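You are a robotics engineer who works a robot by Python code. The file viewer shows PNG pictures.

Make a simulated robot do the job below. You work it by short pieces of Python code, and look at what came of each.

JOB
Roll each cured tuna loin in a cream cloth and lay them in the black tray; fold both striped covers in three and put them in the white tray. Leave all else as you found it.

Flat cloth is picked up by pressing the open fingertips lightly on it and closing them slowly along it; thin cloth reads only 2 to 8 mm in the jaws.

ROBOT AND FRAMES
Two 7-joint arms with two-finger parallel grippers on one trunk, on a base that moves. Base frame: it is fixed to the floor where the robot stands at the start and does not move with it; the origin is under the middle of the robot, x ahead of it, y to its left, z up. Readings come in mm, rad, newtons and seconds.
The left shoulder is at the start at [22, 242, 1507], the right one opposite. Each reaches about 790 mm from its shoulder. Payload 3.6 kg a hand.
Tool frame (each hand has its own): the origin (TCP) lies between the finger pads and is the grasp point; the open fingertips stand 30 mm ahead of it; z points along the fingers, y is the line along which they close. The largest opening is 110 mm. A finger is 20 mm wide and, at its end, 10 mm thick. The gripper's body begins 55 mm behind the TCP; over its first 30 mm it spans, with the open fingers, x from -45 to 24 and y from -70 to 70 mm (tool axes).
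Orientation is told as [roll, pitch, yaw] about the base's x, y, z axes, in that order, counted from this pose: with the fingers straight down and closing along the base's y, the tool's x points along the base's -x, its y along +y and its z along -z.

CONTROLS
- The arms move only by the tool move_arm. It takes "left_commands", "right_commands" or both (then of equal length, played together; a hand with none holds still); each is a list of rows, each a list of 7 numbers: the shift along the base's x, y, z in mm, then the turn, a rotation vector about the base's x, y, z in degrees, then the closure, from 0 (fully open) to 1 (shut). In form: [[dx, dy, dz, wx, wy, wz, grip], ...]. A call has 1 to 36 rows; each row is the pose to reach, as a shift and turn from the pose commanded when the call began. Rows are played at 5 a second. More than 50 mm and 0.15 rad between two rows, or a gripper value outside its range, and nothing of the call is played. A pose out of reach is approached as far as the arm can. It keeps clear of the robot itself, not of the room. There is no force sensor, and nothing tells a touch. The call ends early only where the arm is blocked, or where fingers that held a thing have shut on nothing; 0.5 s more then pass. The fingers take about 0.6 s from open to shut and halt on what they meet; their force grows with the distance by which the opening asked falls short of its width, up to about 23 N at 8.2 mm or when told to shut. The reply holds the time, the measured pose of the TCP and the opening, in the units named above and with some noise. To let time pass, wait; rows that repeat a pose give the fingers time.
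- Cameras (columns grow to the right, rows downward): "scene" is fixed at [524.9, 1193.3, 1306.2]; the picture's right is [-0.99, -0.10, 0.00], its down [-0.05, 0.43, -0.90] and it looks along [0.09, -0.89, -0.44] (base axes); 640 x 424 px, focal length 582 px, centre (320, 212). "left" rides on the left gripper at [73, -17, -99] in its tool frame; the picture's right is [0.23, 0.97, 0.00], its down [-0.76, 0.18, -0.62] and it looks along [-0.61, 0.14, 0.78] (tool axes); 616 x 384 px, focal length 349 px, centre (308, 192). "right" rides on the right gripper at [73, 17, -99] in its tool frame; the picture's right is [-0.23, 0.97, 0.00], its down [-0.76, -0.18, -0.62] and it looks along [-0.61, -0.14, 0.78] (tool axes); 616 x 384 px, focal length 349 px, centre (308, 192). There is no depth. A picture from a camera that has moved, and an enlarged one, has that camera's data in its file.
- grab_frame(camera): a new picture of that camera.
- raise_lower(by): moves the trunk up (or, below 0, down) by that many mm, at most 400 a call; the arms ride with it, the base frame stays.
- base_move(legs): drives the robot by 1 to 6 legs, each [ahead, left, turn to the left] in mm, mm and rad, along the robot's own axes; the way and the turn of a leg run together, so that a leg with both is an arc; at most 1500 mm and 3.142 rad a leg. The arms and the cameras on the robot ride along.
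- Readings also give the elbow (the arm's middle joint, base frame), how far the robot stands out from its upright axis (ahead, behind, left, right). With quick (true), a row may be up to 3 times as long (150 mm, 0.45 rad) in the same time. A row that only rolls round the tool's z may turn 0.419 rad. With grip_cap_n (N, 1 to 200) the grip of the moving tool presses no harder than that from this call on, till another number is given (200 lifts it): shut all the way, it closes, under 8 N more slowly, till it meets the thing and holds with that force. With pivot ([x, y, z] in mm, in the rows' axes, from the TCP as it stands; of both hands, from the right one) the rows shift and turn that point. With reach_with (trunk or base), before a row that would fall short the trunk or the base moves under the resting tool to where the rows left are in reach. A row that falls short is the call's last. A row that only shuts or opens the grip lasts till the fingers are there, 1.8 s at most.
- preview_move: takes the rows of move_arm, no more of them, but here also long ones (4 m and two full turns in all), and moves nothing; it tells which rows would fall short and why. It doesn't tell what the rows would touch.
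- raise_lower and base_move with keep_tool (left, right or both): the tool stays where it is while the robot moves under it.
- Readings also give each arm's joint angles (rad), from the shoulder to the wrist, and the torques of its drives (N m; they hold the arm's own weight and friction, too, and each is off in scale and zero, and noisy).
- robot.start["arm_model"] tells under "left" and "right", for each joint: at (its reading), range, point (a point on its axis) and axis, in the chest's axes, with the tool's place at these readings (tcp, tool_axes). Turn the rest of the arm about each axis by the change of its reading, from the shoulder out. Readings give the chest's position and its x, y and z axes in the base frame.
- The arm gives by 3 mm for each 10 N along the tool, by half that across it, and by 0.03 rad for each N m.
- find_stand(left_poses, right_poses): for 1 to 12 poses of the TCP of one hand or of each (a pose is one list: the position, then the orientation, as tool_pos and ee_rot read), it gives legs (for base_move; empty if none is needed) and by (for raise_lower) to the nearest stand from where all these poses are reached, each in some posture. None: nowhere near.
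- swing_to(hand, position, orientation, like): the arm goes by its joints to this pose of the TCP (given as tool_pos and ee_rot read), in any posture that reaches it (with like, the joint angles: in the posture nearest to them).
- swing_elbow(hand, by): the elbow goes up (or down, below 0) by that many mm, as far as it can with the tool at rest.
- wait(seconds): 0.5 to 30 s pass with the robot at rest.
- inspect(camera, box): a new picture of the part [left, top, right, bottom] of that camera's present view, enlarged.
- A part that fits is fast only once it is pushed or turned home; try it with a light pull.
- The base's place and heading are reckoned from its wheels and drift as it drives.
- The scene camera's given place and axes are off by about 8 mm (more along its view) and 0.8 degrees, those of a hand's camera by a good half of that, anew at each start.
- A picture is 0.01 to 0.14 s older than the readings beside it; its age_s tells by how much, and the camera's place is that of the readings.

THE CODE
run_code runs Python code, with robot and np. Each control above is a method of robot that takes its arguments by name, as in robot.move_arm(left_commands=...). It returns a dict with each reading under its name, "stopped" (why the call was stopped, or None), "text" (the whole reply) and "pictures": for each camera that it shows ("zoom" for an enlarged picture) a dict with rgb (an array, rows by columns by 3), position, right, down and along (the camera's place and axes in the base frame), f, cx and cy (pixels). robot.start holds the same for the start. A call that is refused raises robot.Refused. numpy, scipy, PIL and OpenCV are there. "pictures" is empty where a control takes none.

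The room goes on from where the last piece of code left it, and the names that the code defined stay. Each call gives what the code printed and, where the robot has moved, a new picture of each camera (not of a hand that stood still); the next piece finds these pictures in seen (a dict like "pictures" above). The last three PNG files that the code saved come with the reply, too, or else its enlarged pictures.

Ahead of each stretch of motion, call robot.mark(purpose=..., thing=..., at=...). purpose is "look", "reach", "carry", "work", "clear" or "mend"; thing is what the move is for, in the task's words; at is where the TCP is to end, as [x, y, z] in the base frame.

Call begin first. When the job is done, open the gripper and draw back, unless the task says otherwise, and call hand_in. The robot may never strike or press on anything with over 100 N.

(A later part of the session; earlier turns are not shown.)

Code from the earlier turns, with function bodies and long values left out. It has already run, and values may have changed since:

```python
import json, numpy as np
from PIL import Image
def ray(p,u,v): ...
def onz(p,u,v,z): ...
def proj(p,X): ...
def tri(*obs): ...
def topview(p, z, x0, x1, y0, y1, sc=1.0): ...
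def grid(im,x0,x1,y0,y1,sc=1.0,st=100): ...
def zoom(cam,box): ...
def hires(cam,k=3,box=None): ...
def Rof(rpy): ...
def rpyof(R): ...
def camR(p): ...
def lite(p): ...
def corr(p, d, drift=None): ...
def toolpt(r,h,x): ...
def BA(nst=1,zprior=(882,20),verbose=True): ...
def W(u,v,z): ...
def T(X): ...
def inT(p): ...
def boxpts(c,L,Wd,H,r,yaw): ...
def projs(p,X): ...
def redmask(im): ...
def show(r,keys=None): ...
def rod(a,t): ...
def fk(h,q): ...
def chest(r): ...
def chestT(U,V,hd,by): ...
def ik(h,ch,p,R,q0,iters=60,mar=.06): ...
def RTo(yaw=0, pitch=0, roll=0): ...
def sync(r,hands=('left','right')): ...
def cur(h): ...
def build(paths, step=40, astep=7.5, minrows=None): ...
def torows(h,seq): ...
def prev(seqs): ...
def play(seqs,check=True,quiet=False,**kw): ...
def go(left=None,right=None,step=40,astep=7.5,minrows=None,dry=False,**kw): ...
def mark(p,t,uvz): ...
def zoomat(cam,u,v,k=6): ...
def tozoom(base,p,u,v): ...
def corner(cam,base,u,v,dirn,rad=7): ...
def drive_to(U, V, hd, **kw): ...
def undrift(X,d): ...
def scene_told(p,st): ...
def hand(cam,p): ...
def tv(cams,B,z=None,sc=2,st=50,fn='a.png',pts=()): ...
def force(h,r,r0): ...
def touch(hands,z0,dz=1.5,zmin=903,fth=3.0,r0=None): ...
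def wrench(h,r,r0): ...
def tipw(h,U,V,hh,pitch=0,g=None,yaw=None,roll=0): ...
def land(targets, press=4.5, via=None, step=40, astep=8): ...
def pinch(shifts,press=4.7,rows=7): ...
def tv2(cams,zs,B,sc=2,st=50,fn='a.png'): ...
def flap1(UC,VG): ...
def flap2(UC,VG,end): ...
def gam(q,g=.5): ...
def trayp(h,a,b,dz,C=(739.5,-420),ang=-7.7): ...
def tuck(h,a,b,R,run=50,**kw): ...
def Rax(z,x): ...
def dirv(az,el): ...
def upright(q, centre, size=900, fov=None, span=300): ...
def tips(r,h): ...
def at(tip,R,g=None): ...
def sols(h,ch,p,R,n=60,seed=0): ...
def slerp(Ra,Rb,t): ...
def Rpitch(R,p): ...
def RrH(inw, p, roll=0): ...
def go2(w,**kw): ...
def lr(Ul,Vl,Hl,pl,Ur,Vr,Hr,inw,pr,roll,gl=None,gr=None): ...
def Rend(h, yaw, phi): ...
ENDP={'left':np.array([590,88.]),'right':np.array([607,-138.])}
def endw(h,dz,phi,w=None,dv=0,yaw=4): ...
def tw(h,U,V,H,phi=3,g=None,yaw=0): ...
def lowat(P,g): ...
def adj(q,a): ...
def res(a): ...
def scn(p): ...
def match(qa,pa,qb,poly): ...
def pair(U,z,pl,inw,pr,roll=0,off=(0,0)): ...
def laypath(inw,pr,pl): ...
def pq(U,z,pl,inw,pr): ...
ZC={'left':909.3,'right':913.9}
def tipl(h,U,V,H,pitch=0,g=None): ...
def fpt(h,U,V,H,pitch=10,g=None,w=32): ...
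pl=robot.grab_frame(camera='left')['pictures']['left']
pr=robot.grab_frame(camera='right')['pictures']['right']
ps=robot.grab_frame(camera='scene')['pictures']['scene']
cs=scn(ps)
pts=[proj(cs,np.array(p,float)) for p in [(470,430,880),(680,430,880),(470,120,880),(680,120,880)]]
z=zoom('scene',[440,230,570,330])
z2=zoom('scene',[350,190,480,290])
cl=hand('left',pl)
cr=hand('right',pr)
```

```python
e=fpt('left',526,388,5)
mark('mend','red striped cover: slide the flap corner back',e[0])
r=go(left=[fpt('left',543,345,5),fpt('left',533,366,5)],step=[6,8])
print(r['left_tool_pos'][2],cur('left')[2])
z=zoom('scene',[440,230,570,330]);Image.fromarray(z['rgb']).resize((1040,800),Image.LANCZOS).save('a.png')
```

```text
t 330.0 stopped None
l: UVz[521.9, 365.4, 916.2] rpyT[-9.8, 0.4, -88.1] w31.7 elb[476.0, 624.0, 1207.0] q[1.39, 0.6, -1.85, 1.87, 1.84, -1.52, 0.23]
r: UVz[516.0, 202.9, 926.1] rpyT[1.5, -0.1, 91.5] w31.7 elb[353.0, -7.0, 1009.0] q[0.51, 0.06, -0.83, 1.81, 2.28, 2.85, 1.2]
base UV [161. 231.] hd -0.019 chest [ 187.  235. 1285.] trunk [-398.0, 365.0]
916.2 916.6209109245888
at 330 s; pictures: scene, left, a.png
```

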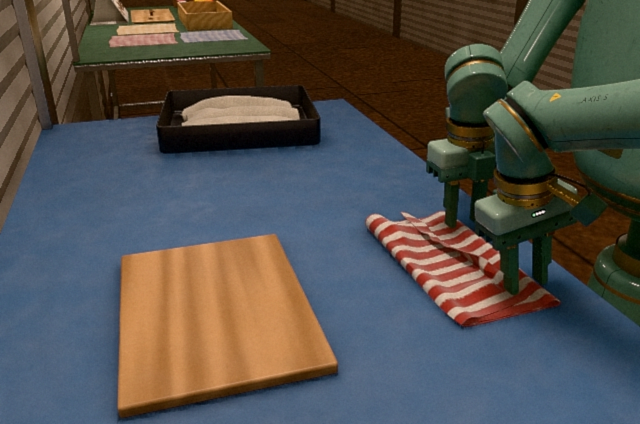

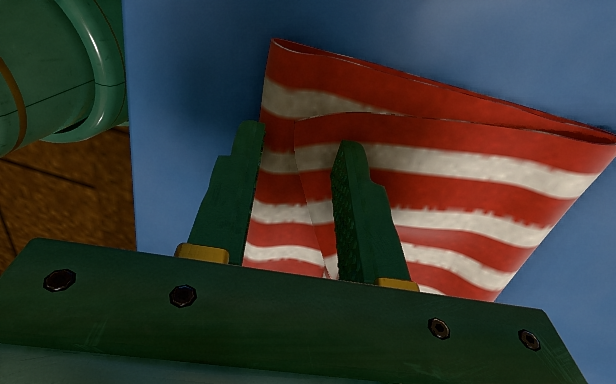

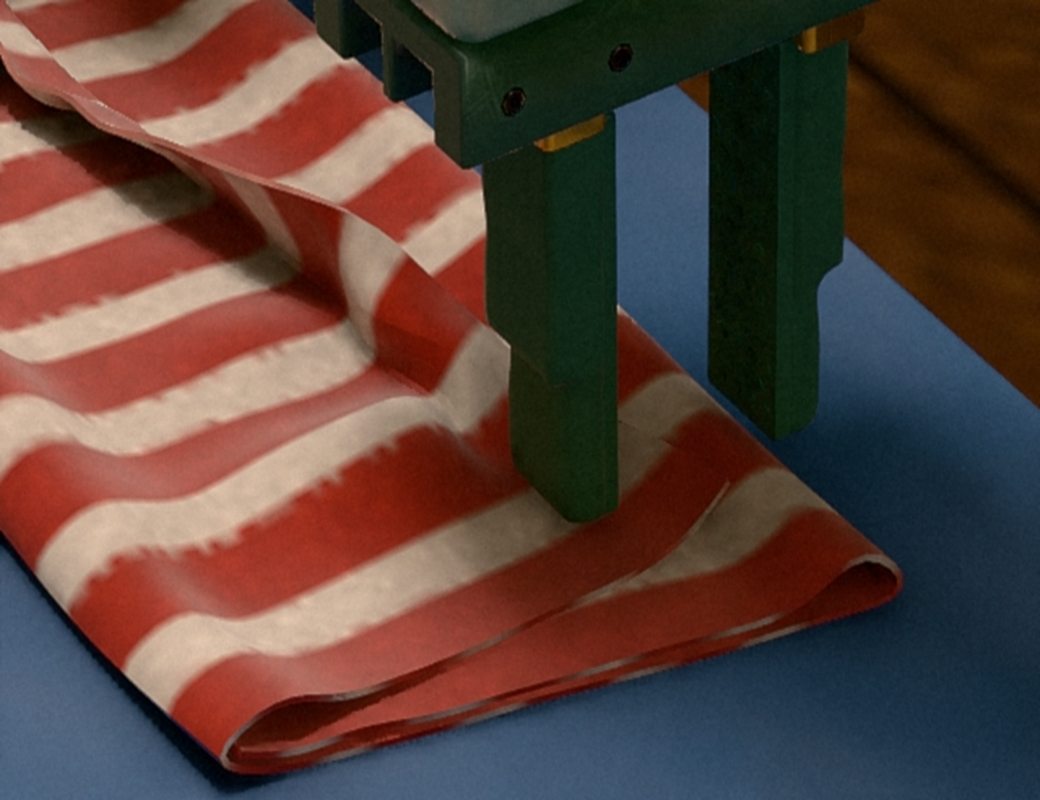

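```python
r=go(left=[fpt('left',528,386,5)],step=8)
z=zoom('scene',[350,190,570,335]);Image.fromarray(z['rgb']).resize((1320,870),Image.LANCZOS).save('a.png')
```

```text
t 331.4 stopped None
l: UVz[517.0, 384.8, 917.1] rpyT[-9.9, 0.5, -88.1] w31.7 elb[467.0, 641.0, 1210.0] q[1.39, 0.66, -1.86, 1.92, 1.83, -1.52, 0.21]
r: UVz[516.1, 202.6, 926.0] rpyT[1.5, -0.1, 91.5] w31.7 elb[353.0, -7.0, 1009.0] q[0.51, 0.06, -0.83, 1.81, 2.28, 2.85, 1.2]
base UV [161. 231.] hd -0.019 chest [ 187.  234. 1285.] trunk [-398.0, 365.0]
at 332 s; pictures: scene, left, a.png
```

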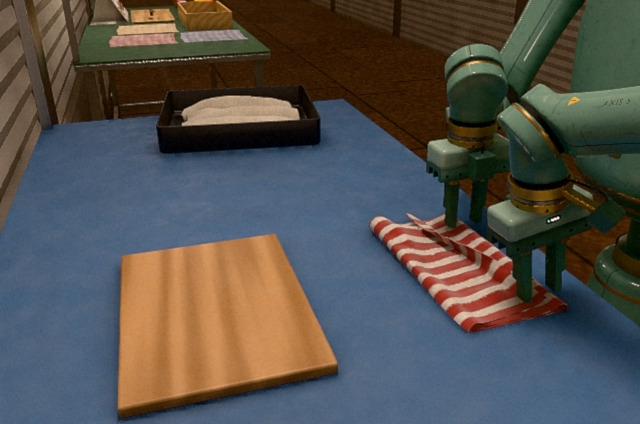

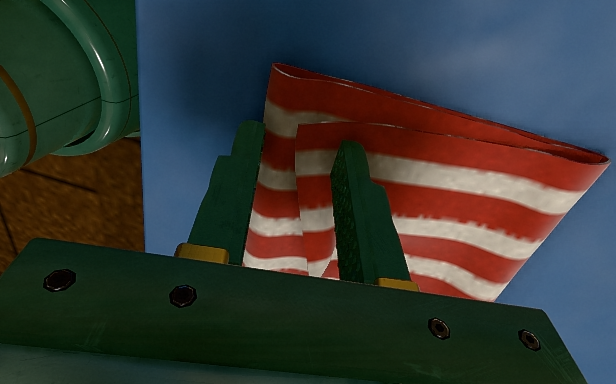

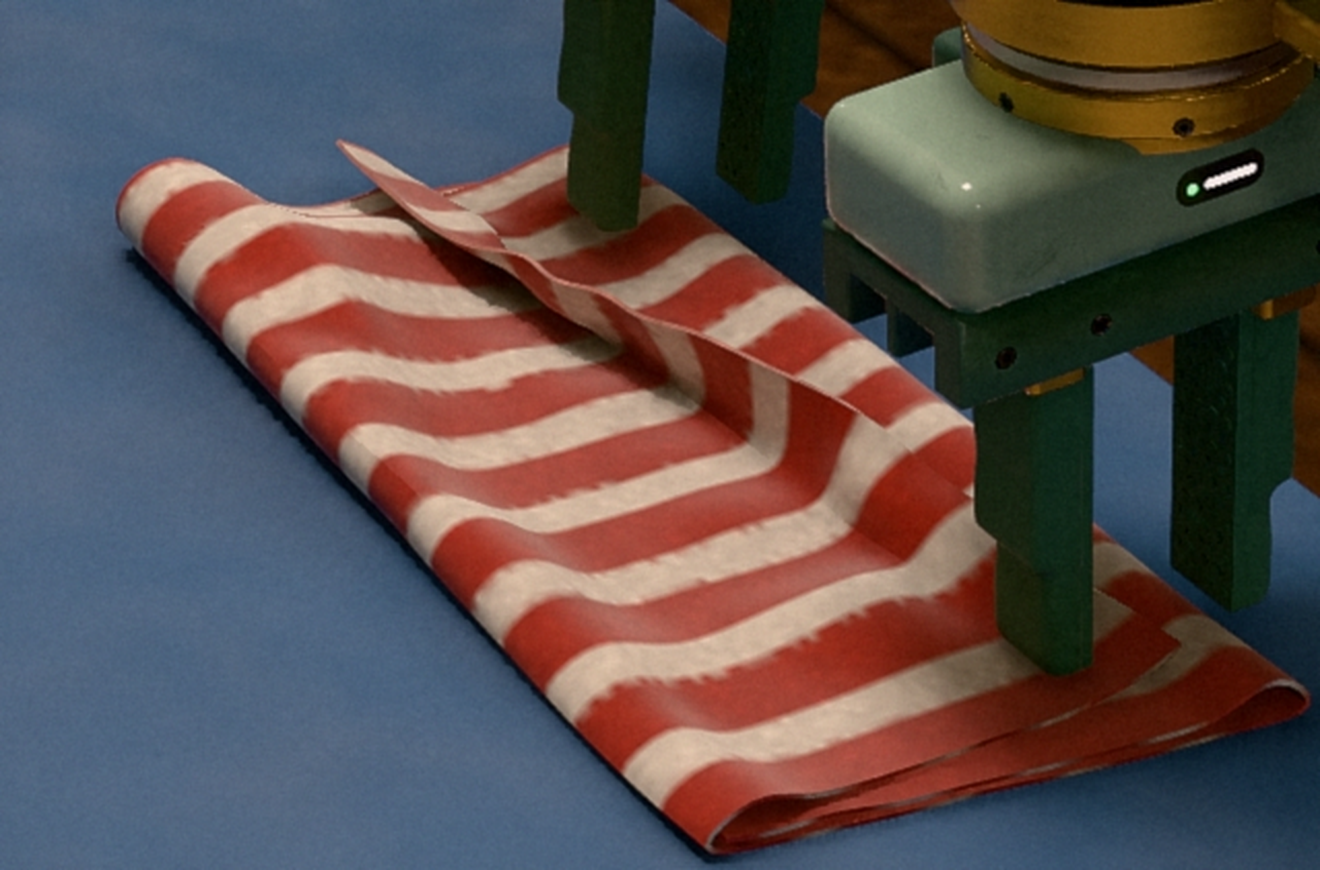

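```python
pl=robot.grab_frame(camera='left')['pictures']['left'];pr=robot.grab_frame(camera='right')['pictures']['right'];ps=robot.grab_frame(camera='scene')['pictures']['scene']
cl=hand('left',pl);cr=hand('right',pr);cs=scn(ps)
Image.fromarray(pr['rgb']).resize((1232,768),Image.LANCZOS).save('a.png')
tv2([cl,cr,scn(z)],[886,886,886],(470,690,120,440),sc=2,fn='c.png')
print(z['rgb'].shape)
cz=scn(z);k=z['rgb'].shape[1]/1320
for nm,(x,y) in dict(rc=(338,141),e1=(520,255),e2=(640,315),e3=(760,365),e4=(858,410),b2=(620,350),b3=(700,410),b4=(775,465),b5=(850,525)).items():
    print(nm,[onz(cz,(x*k,y*k),zz).round(0) for zz in (885,895,905,912)])
```

```text
(424, 640, 3)
Traceback (most recent call last):
  File "code135", line 8, in <module>
    print(nm,[onz(cz,(x*k,y*k),zz).round(0) for zz in (885,895,905,912)])
              ~~~^^^^^^^^^^^^^^^^^
TypeError: onz() missing 1 required positional argument: 'z'
at 332 s; pictures: a.png, c.png
```

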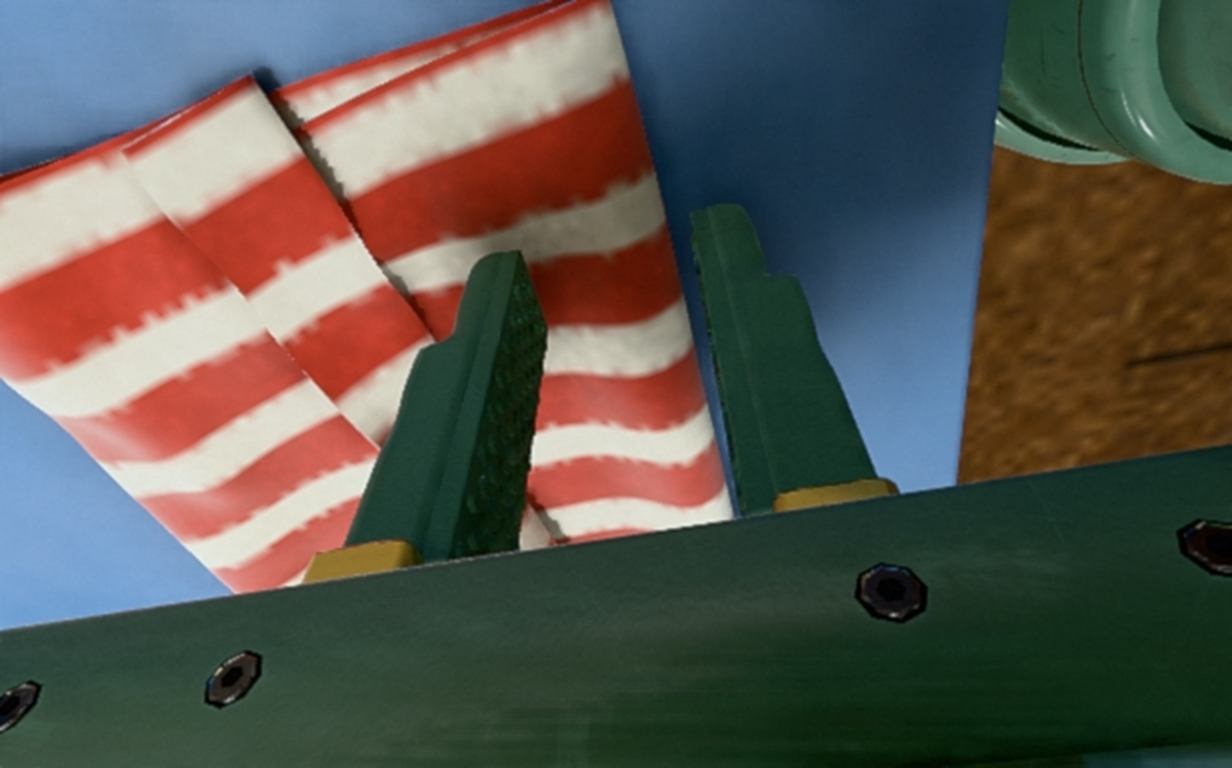

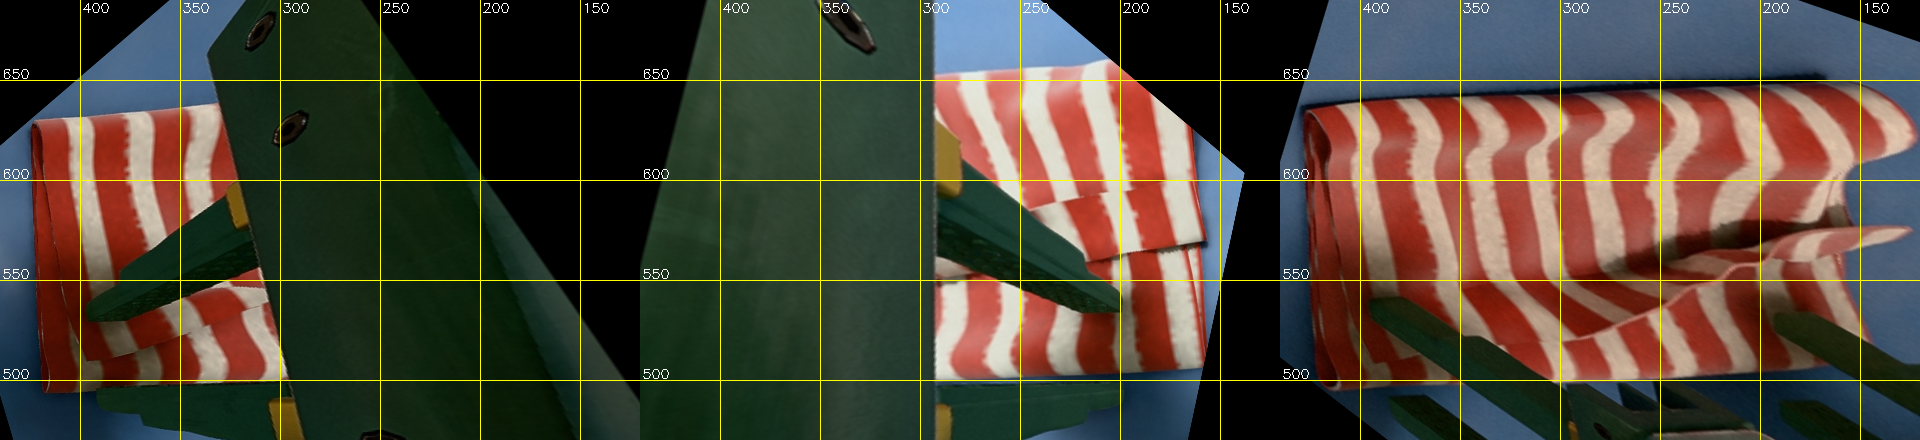

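```python
kx=640/1320;ky=424/870
try:
    print(tri([(cr,61,76),(cz,338*kx,141*ky)]))
except Exception as ex: print(ex)
for nm,(x,y) in dict(rc=(338,141),e1=(520,255),e2=(640,315),e3=(760,365),e4=(858,410),b2=(620,350),b3=(700,410),b4=(775,465),b5=(850,525)).items():
    print(nm,[onz(cz,x*kx,y*ky,zz).round(0) for zz in (885,895,905,912)])
for nm,(x,y) in dict(rc=(122,152),a=(185,222),b=(245,298),c=(305,378),d=(375,445)).items():
    print(nm,[onz(cr,x/2,y/2,zz).round(0) for zz in (885,895,905,912)])
```

```text
not enough values to unpack (expected 3, got 2)
rc [array([575., 123., 885.]), array([584., 141., 895.]), array([593., 160., 905.]), array([599., 173., 912.])]
e1 [array([558., 196., 885.]), array([568., 213., 895.]), array([577., 230., 905.]), array([584., 242., 912.])]
e2 [array([545., 233., 885.]), array([555., 249., 895.]), array([564., 265., 905.]), array([571., 277., 912.])]
e3 [array([530., 263., 885.]), array([540., 279., 895.]), array([550., 294., 905.]), array([557., 305., 912.])]
e4 [array([519., 288., 885.]), array([530., 303., 895.]), array([540., 318., 905.]), array([547., 328., 912.])]
b2 [array([558., 247., 885.]), array([567., 263., 895.]), array([577., 279., 905.]), array([583., 290., 912.])]
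b3 [array([554., 278., 885.]), array([563., 293., 895.]), array([573., 308., 905.]), array([580., 319., 912.])]
b4 [array([550., 305., 885.]), array([560., 319., 895.]), array([569., 333., 905.]), array([576., 343., 912.])]
b5 [array([548., 332., 885.]), array([557., 345., 895.]), array([567., 359., 905.]), array([574., 369., 912.])]
rc [array([601., 164., 885.]), array([593., 162., 895.]), array([586., 160., 905.]), array([581., 159., 912.])]
a [array([598., 179., 885.]), array([590., 176., 895.]), array([583., 173., 905.]), array([578., 171., 912.])]
b [array([595., 198., 885.]), array([588., 193., 895.]), array([581., 189., 905.]), array([576., 185., 912.])]
c [array([593., 221., 885.]), array([586., 214., 895.]), array([579., 208., 905.]), array([574., 203., 912.])]
d [array([586., 244., 885.]), array([580., 236., 895.]), array([573., 228., 905.]), array([569., 222., 912.])]
at 332 s; pictures: none, as the robot has not moved
```

```python
path=[fpt('right',545,203,36,8,44,44),fpt('right',598,203,36,10,60,60),fpt('right',599,203,14,10,60,60),fpt('right',560,203,14,10,60,60),fpt('right',540,203,13,10,60,60)]
s=go(right=path,step=[25,30,15,12,12],dry=True)
```

```text
12 rows every row is in reach
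at 332 s; pictures: scene
```

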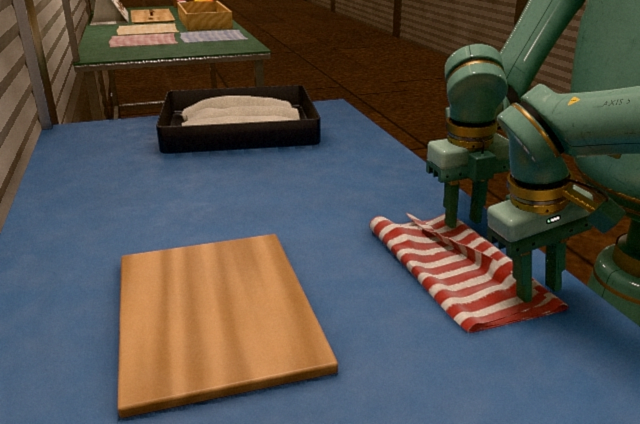

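```python
mark('mend','red striped cover: turn the hem flat',path[-1][0])
r=go(right=path,step=[25,30,15,12,12])
z=zoom('scene',[350,190,570,335]);Image.fromarray(z['rgb']).resize((1320,870),Image.LANCZOS).save('a.png')
```

```text
t 334.3 stopped None
l: UVz[516.8, 385.0, 917.1] rpyT[-9.9, 0.5, -88.1] w31.7 elb[466.0, 641.0, 1210.0] q[1.39, 0.66, -1.86, 1.92, 1.83, -1.52, 0.22]
r: UVz[514.9, 201.6, 932.0] rpyT[9.8, -0.5, 91.6] w59.8 elb[386.0, -22.0, 1030.0] q[0.64, 0.11, -0.9, 1.73, 2.57, 2.84, 1.34]
base UV [161. 231.] hd -0.019 chest [ 187.  235. 1285.] trunk [-398.0, 365.0]
at 334 s; pictures: scene, right, a.png
```

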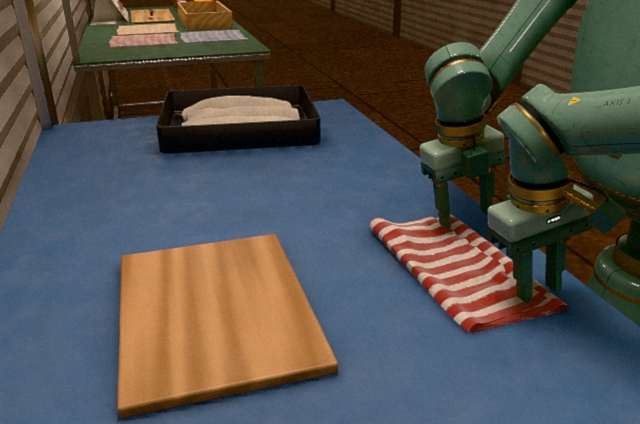

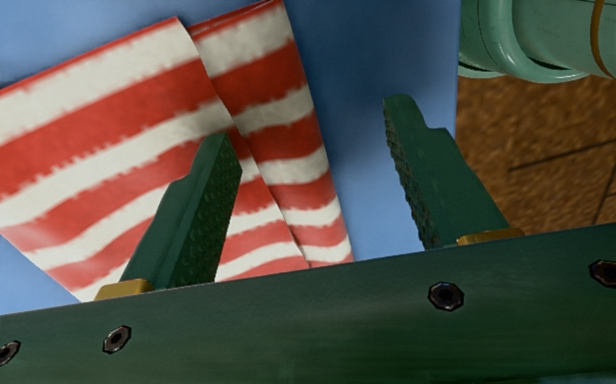

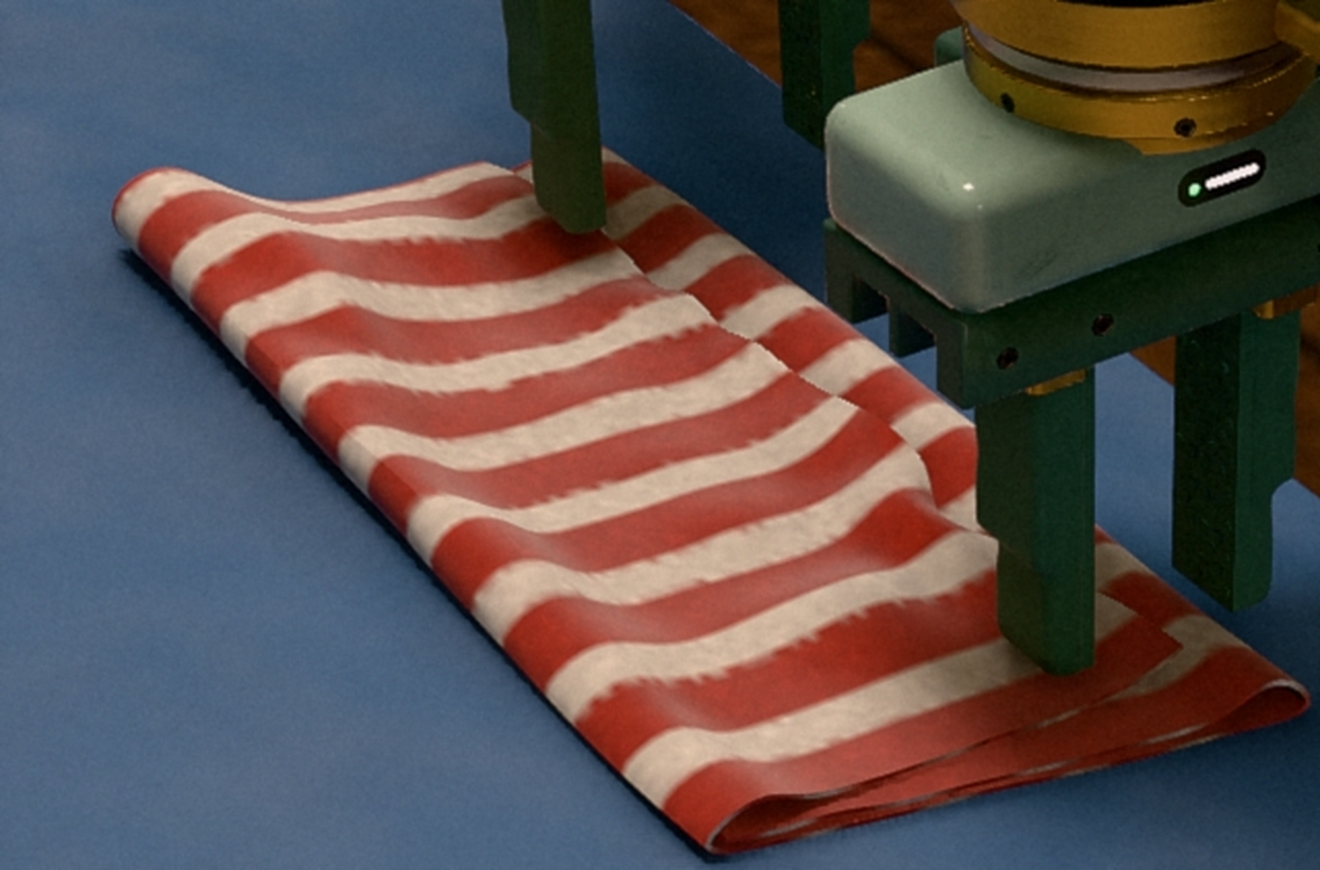

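```python
pl=robot.grab_frame(camera='left')['pictures']['left'];pr=robot.grab_frame(camera='right')['pictures']['right']
cl=hand('left',pl);cr=hand('right',pr)
tv2([cl,cr,scn(z)],[884,884,884],(470,690,120,440),sc=2,fn='c.png')
print(ENDP,ZC)
ZC_old=dict(ZC)
ZC.update(left=910.2,right=913.4)
ENDP={'left':(563,420-17),'right':(577,160+16)}
Lp=[(cur('left')+[0,0,22],RTo(-88,8),36),endw('left',45,3,44,yaw=2)]
Rp=[(cur('right')+[0,0,18],RTo(92,8),54),endw('right',45,3,44,yaw=2)]
s=go(left=Lp,right=Rp,step=[25,35],astep=8.2,dry=True)
```

```text
{'left': array([590.,  88.]), 'right': array([ 607., -138.])} {'left': 909.3, 'right': 913.9}
13 rows every row is in reach
at 334 s; pictures: scene, c.png
```

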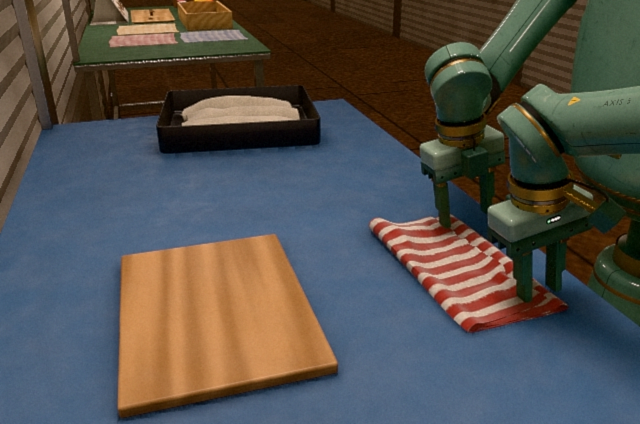

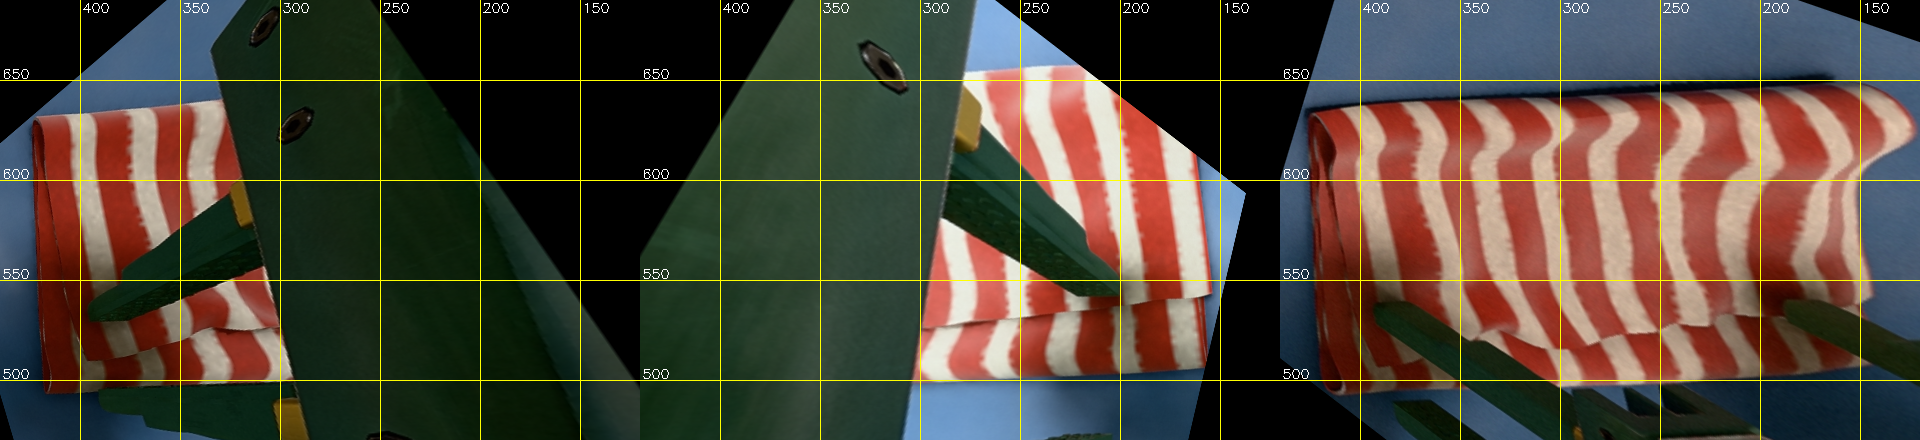

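```python
ENDP={'left':(564,421-17),'right':(577,159+16)}
Lp=[(cur('left')+[0,0,22],RTo(-88,8),36),endw('left',35,3,44,yaw=3)]
Rp=[(cur('right')+[0,0,18],RTo(92,8),54),endw('right',35,3,44,yaw=3)]
mark('reach','red striped cover (folded): its two ends',endw('left',-2.5,3,44,yaw=3)[0])
r=go(left=Lp,right=Rp,step=[25,35],astep=8.2)
pl=robot.grab_frame(camera='left')['pictures']['left'];pr=robot.grab_frame(camera='right')['pictures']['right']
cl=hand('left',pl);cr=hand('right',pr)
z=zoom('scene',[350,190,570,335]);Image.fromarray(z['rgb']).resize((1320,870),Image.LANCZOS).save('a.png')
tv2([cl,cr,scn(z)],[884,884,884],(470,690,120,440),sc=2,fn='c.png')
```

```text
t 337.3 stopped None
l: UVz[563.7, 404.8, 944.8] rpyT[-3.0, 0.5, 3.3] w42.6 elb[461.0, 662.0, 1245.0] q[1.53, 0.74, -1.93, 1.94, 1.73, -1.36, 1.71]
r: UVz[577.8, 173.8, 948.3] rpyT[-3.5, 0.0, -177.2] w43.8 elb[395.0, -39.0, 1039.0] q[0.68, 0.16, -0.79, 1.72, 2.72, 2.57, -0.18]
base UV [161. 231.] hd -0.019 chest [ 188.  234. 1285.] trunk [-398.0, 365.0]
at 337 s; pictures: scene, right, left, a.png, c.png
```

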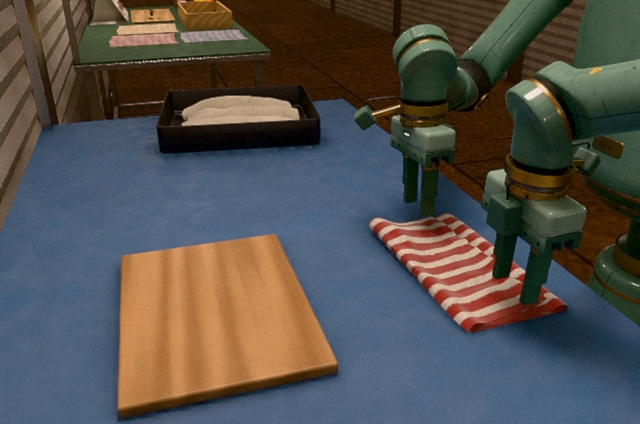

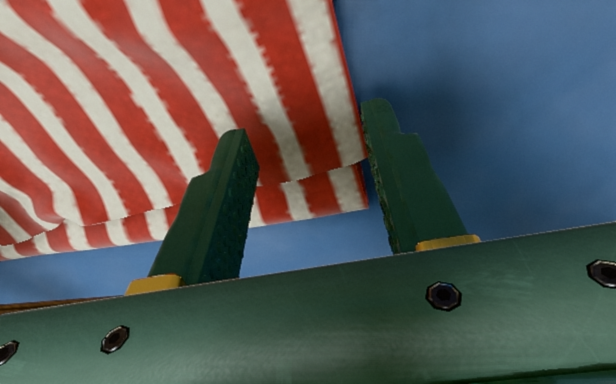

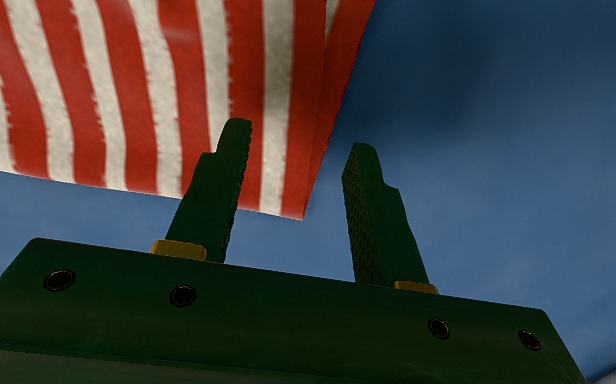

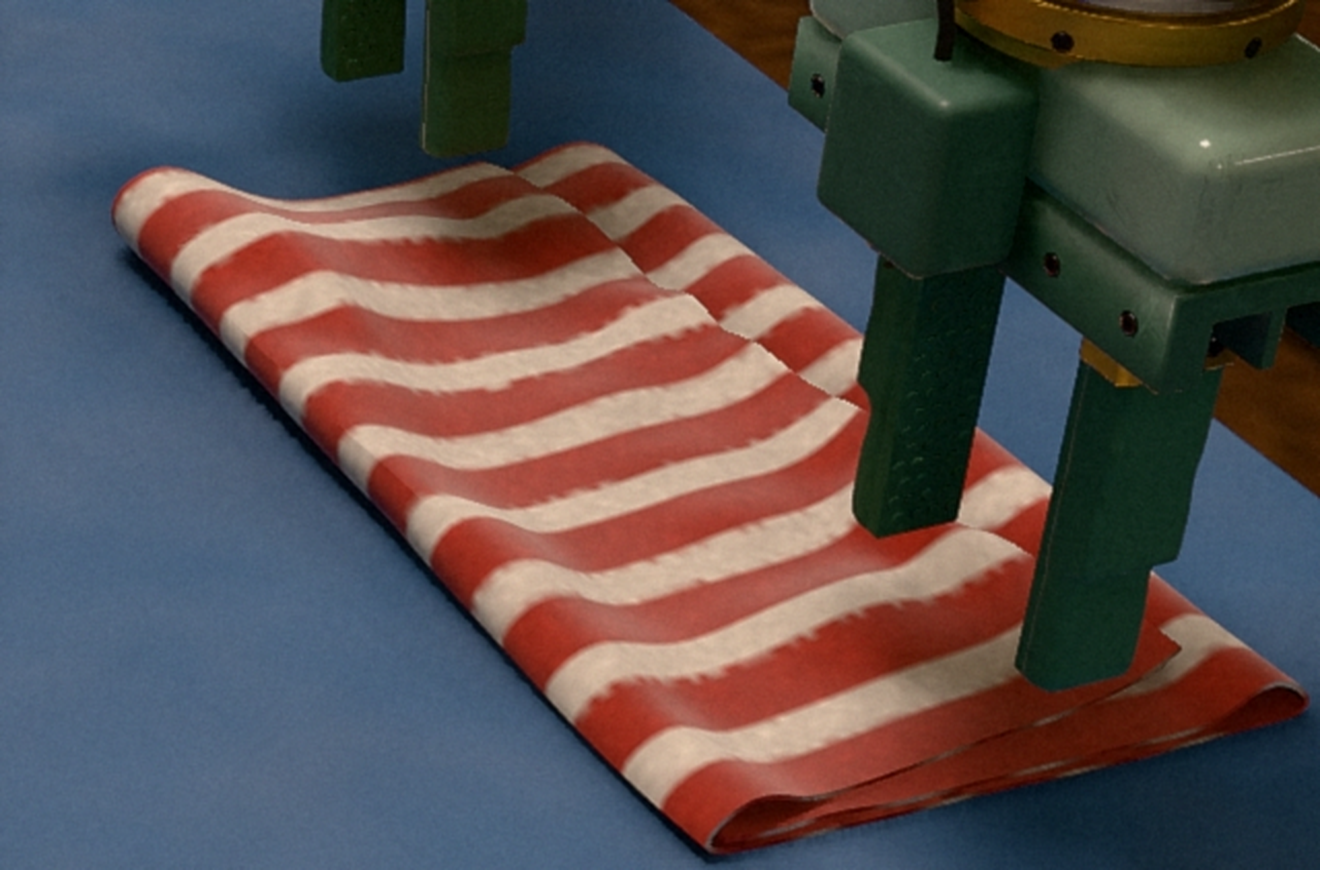

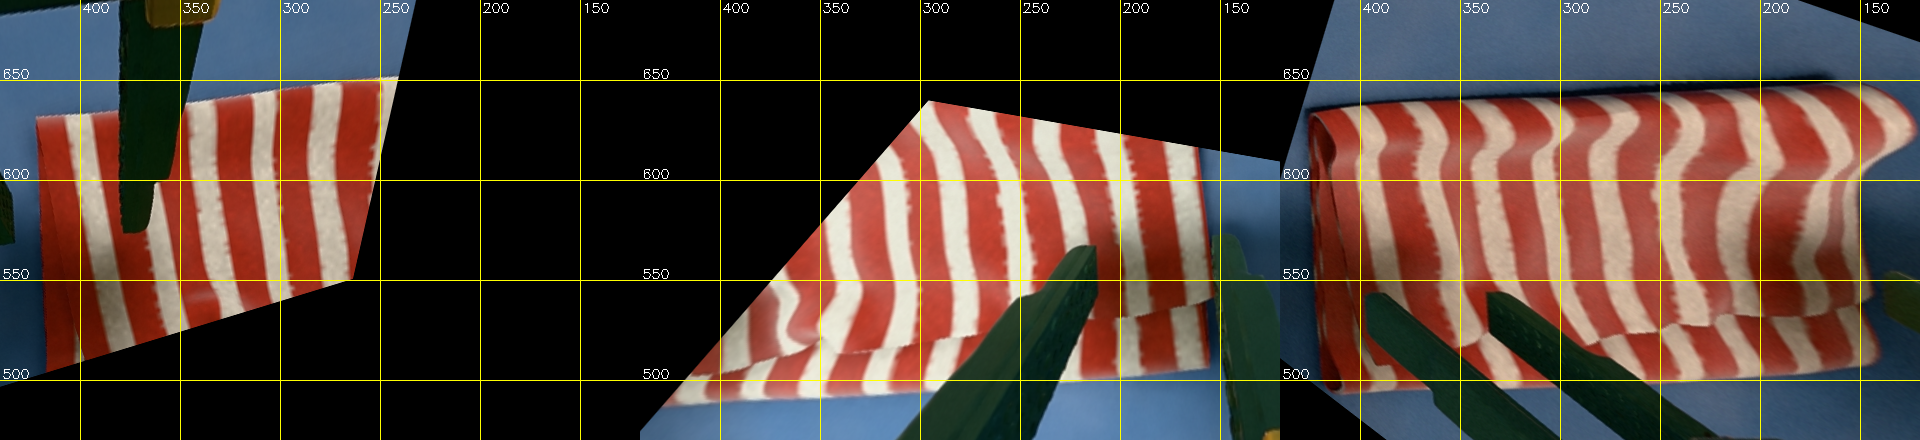

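```python
ENDP={'left':(564,402),'right':(578,172)}
r=go(**{h:[endw(h,16,3,44,yaw=3),endw(h,-2.5,3,44,yaw=3)] for h in('left','right')},step=[20,7])
for h in('left','right'): print(h,r[h+'_tool_pos'][2]-cur(h)[2])
z=zoom('scene',[350,190,570,335]);Image.fromarray(z['rgb']).resize((1320,870),Image.LANCZOS).save('a.png')
```

```text
t 338.6 stopped None
l: UVz[564.0, 403.2, 910.2] rpyT[-3.0, 0.2, 3.1] w42.6 elb[462.0, 654.0, 1225.0] q[1.45, 0.71, -1.94, 1.87, 1.64, -1.3, 1.69]
r: UVz[578.3, 170.6, 914.0] rpyT[-3.3, 0.2, -177.3] w43.8 elb[365.0, -16.0, 1017.0] q[0.55, 0.08, -0.67, 1.66, 2.57, 2.5, -0.29]
base UV [161. 231.] hd -0.019 chest [ 187.  235. 1285.] trunk [-398.0, 365.0]
left 2.541113957362654
right 3.141113957362677
at 339 s; pictures: scene, right, left, a.png
```

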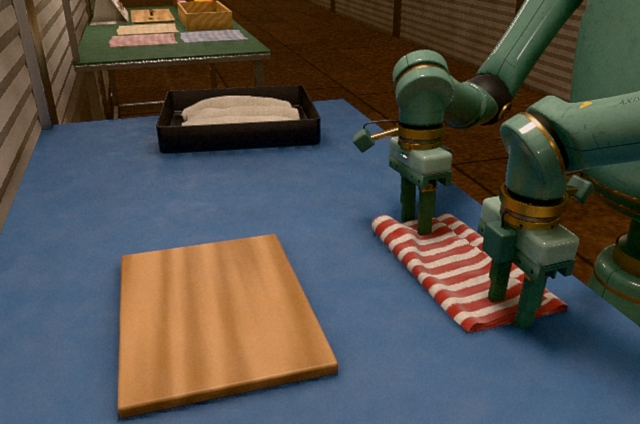

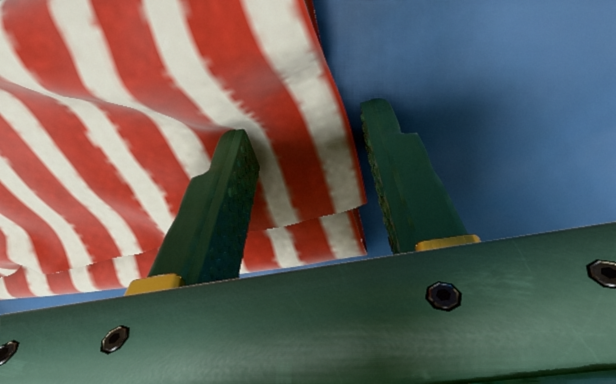

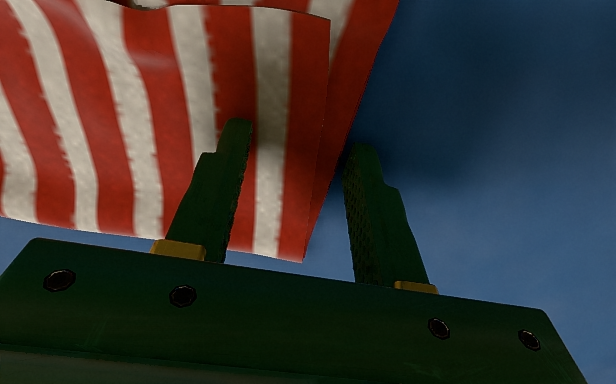

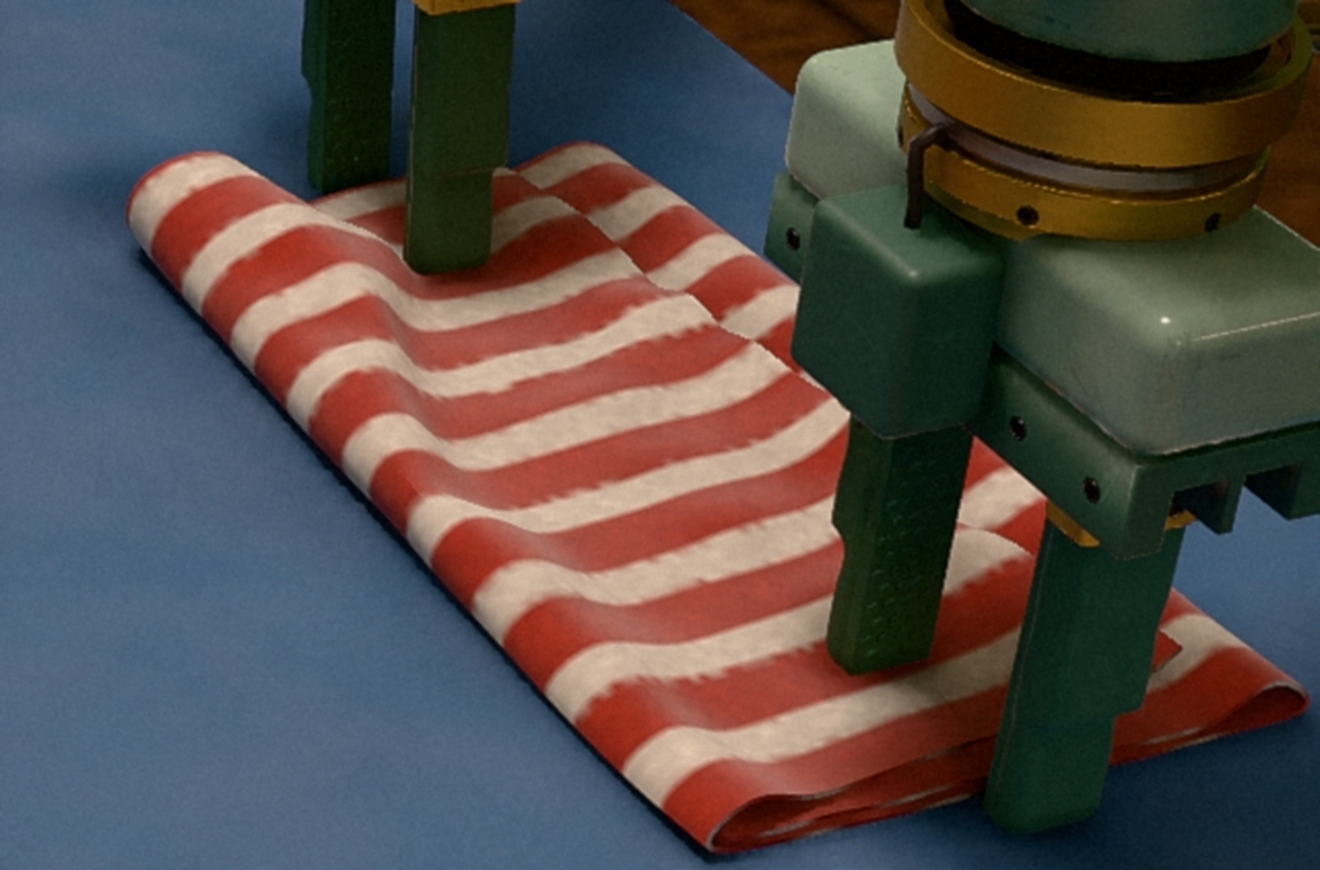

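```python
r=go(**{h:[endw(h,-3.5,3,44,yaw=3),endw(h,-3.5,4,0,dv=-19,yaw=3)] for h in('left','right')},minrows=[1,8],grip_cap_n=200)
z=zoom('scene',[350,190,570,335]);Image.fromarray(z['rgb']).resize((1320,870),Image.LANCZOS).save('a.png')
```

```text
t 341.0 stopped None
l: UVz[564.6, 385.2, 910.5] rpyT[-4.2, -0.1, 3.0] w7.0 elb[468.0, 643.0, 1221.0] q[1.44, 0.67, -1.92, 1.86, 1.63, -1.29, 1.71]
r: UVz[577.5, 188.4, 914.9] rpyT[-4.4, 0.2, -177.3] w3.8 elb[365.0, -1.0, 1016.0] q[0.55, 0.03, -0.67, 1.63, 2.56, 2.49, -0.28]
base UV [161. 231.] hd -0.019 chest [ 186.  235. 1285.] trunk [-398.0, 365.0]
at 341 s; pictures: scene, right, left, a.png
```

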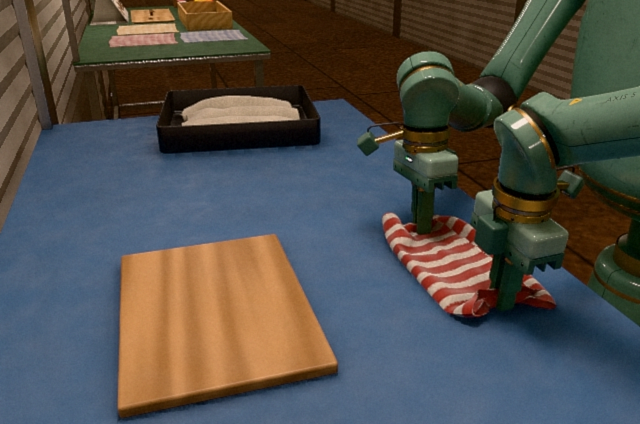

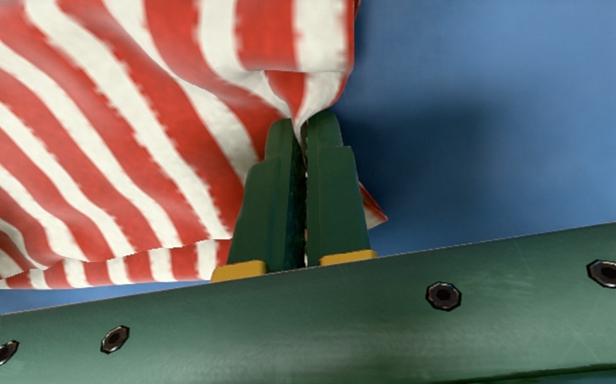

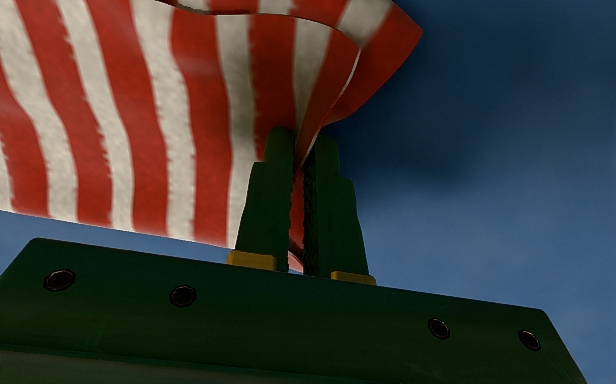

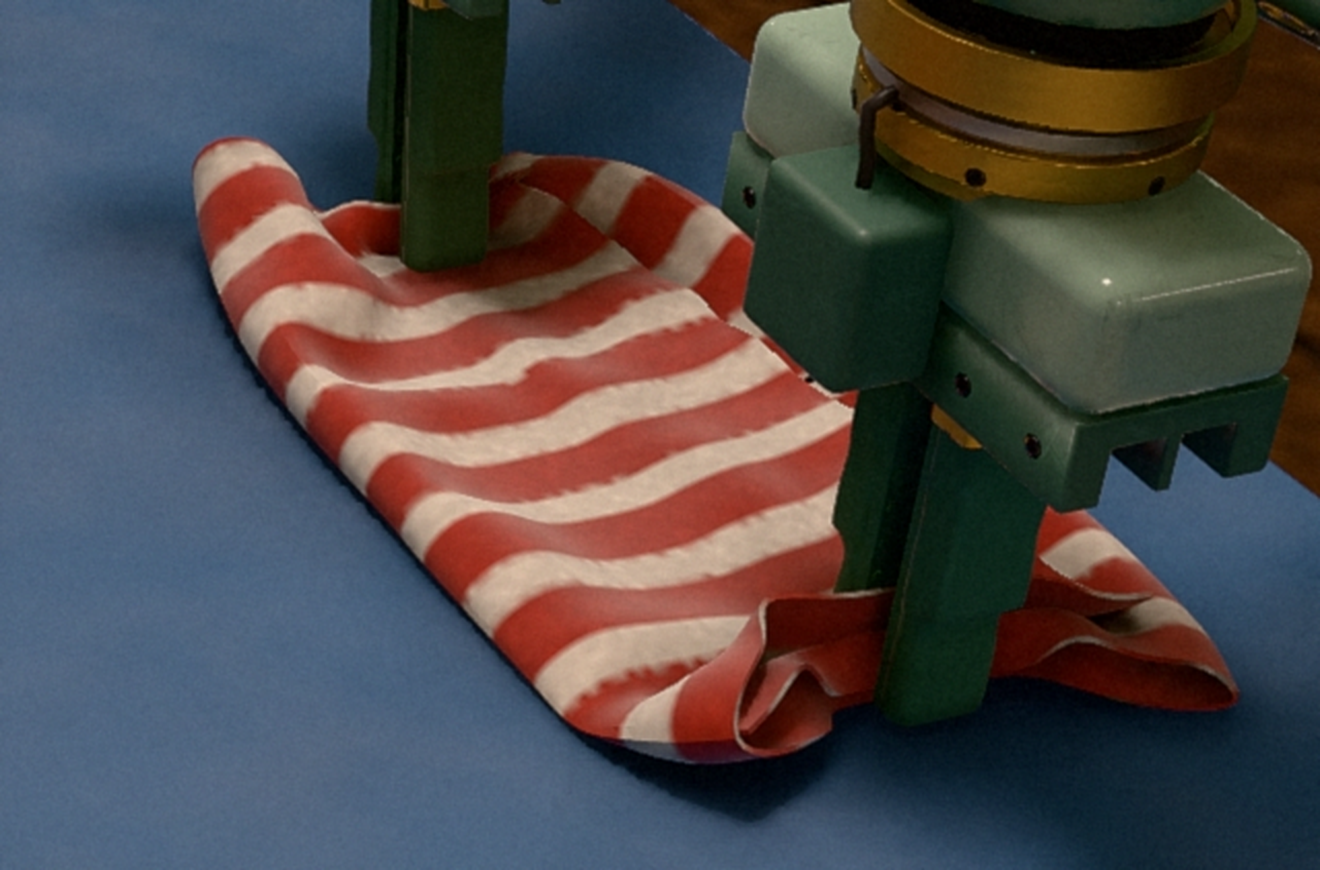

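```python
a=zoom('right',[220,20,420,260]);b=zoom('left',[220,60,420,290])
def g2(p,g=0.7): return (255*(p['rgb']/255.)**g).astype(np.uint8)
Image.fromarray(g2(a)).resize((1000,1200),Image.LANCZOS).save('a.png')
Image.fromarray(g2(b,0.55)).resize((1000,1150),Image.LANCZOS).save('b.png')
c=zoom('scene',[375,200,465,260]);Image.fromarray(g2(c,0.7)).resize((1280,848),Image.LANCZOS).save('c.png')
```

```text
at 341 s; pictures: a.png, b.png, c.png
```

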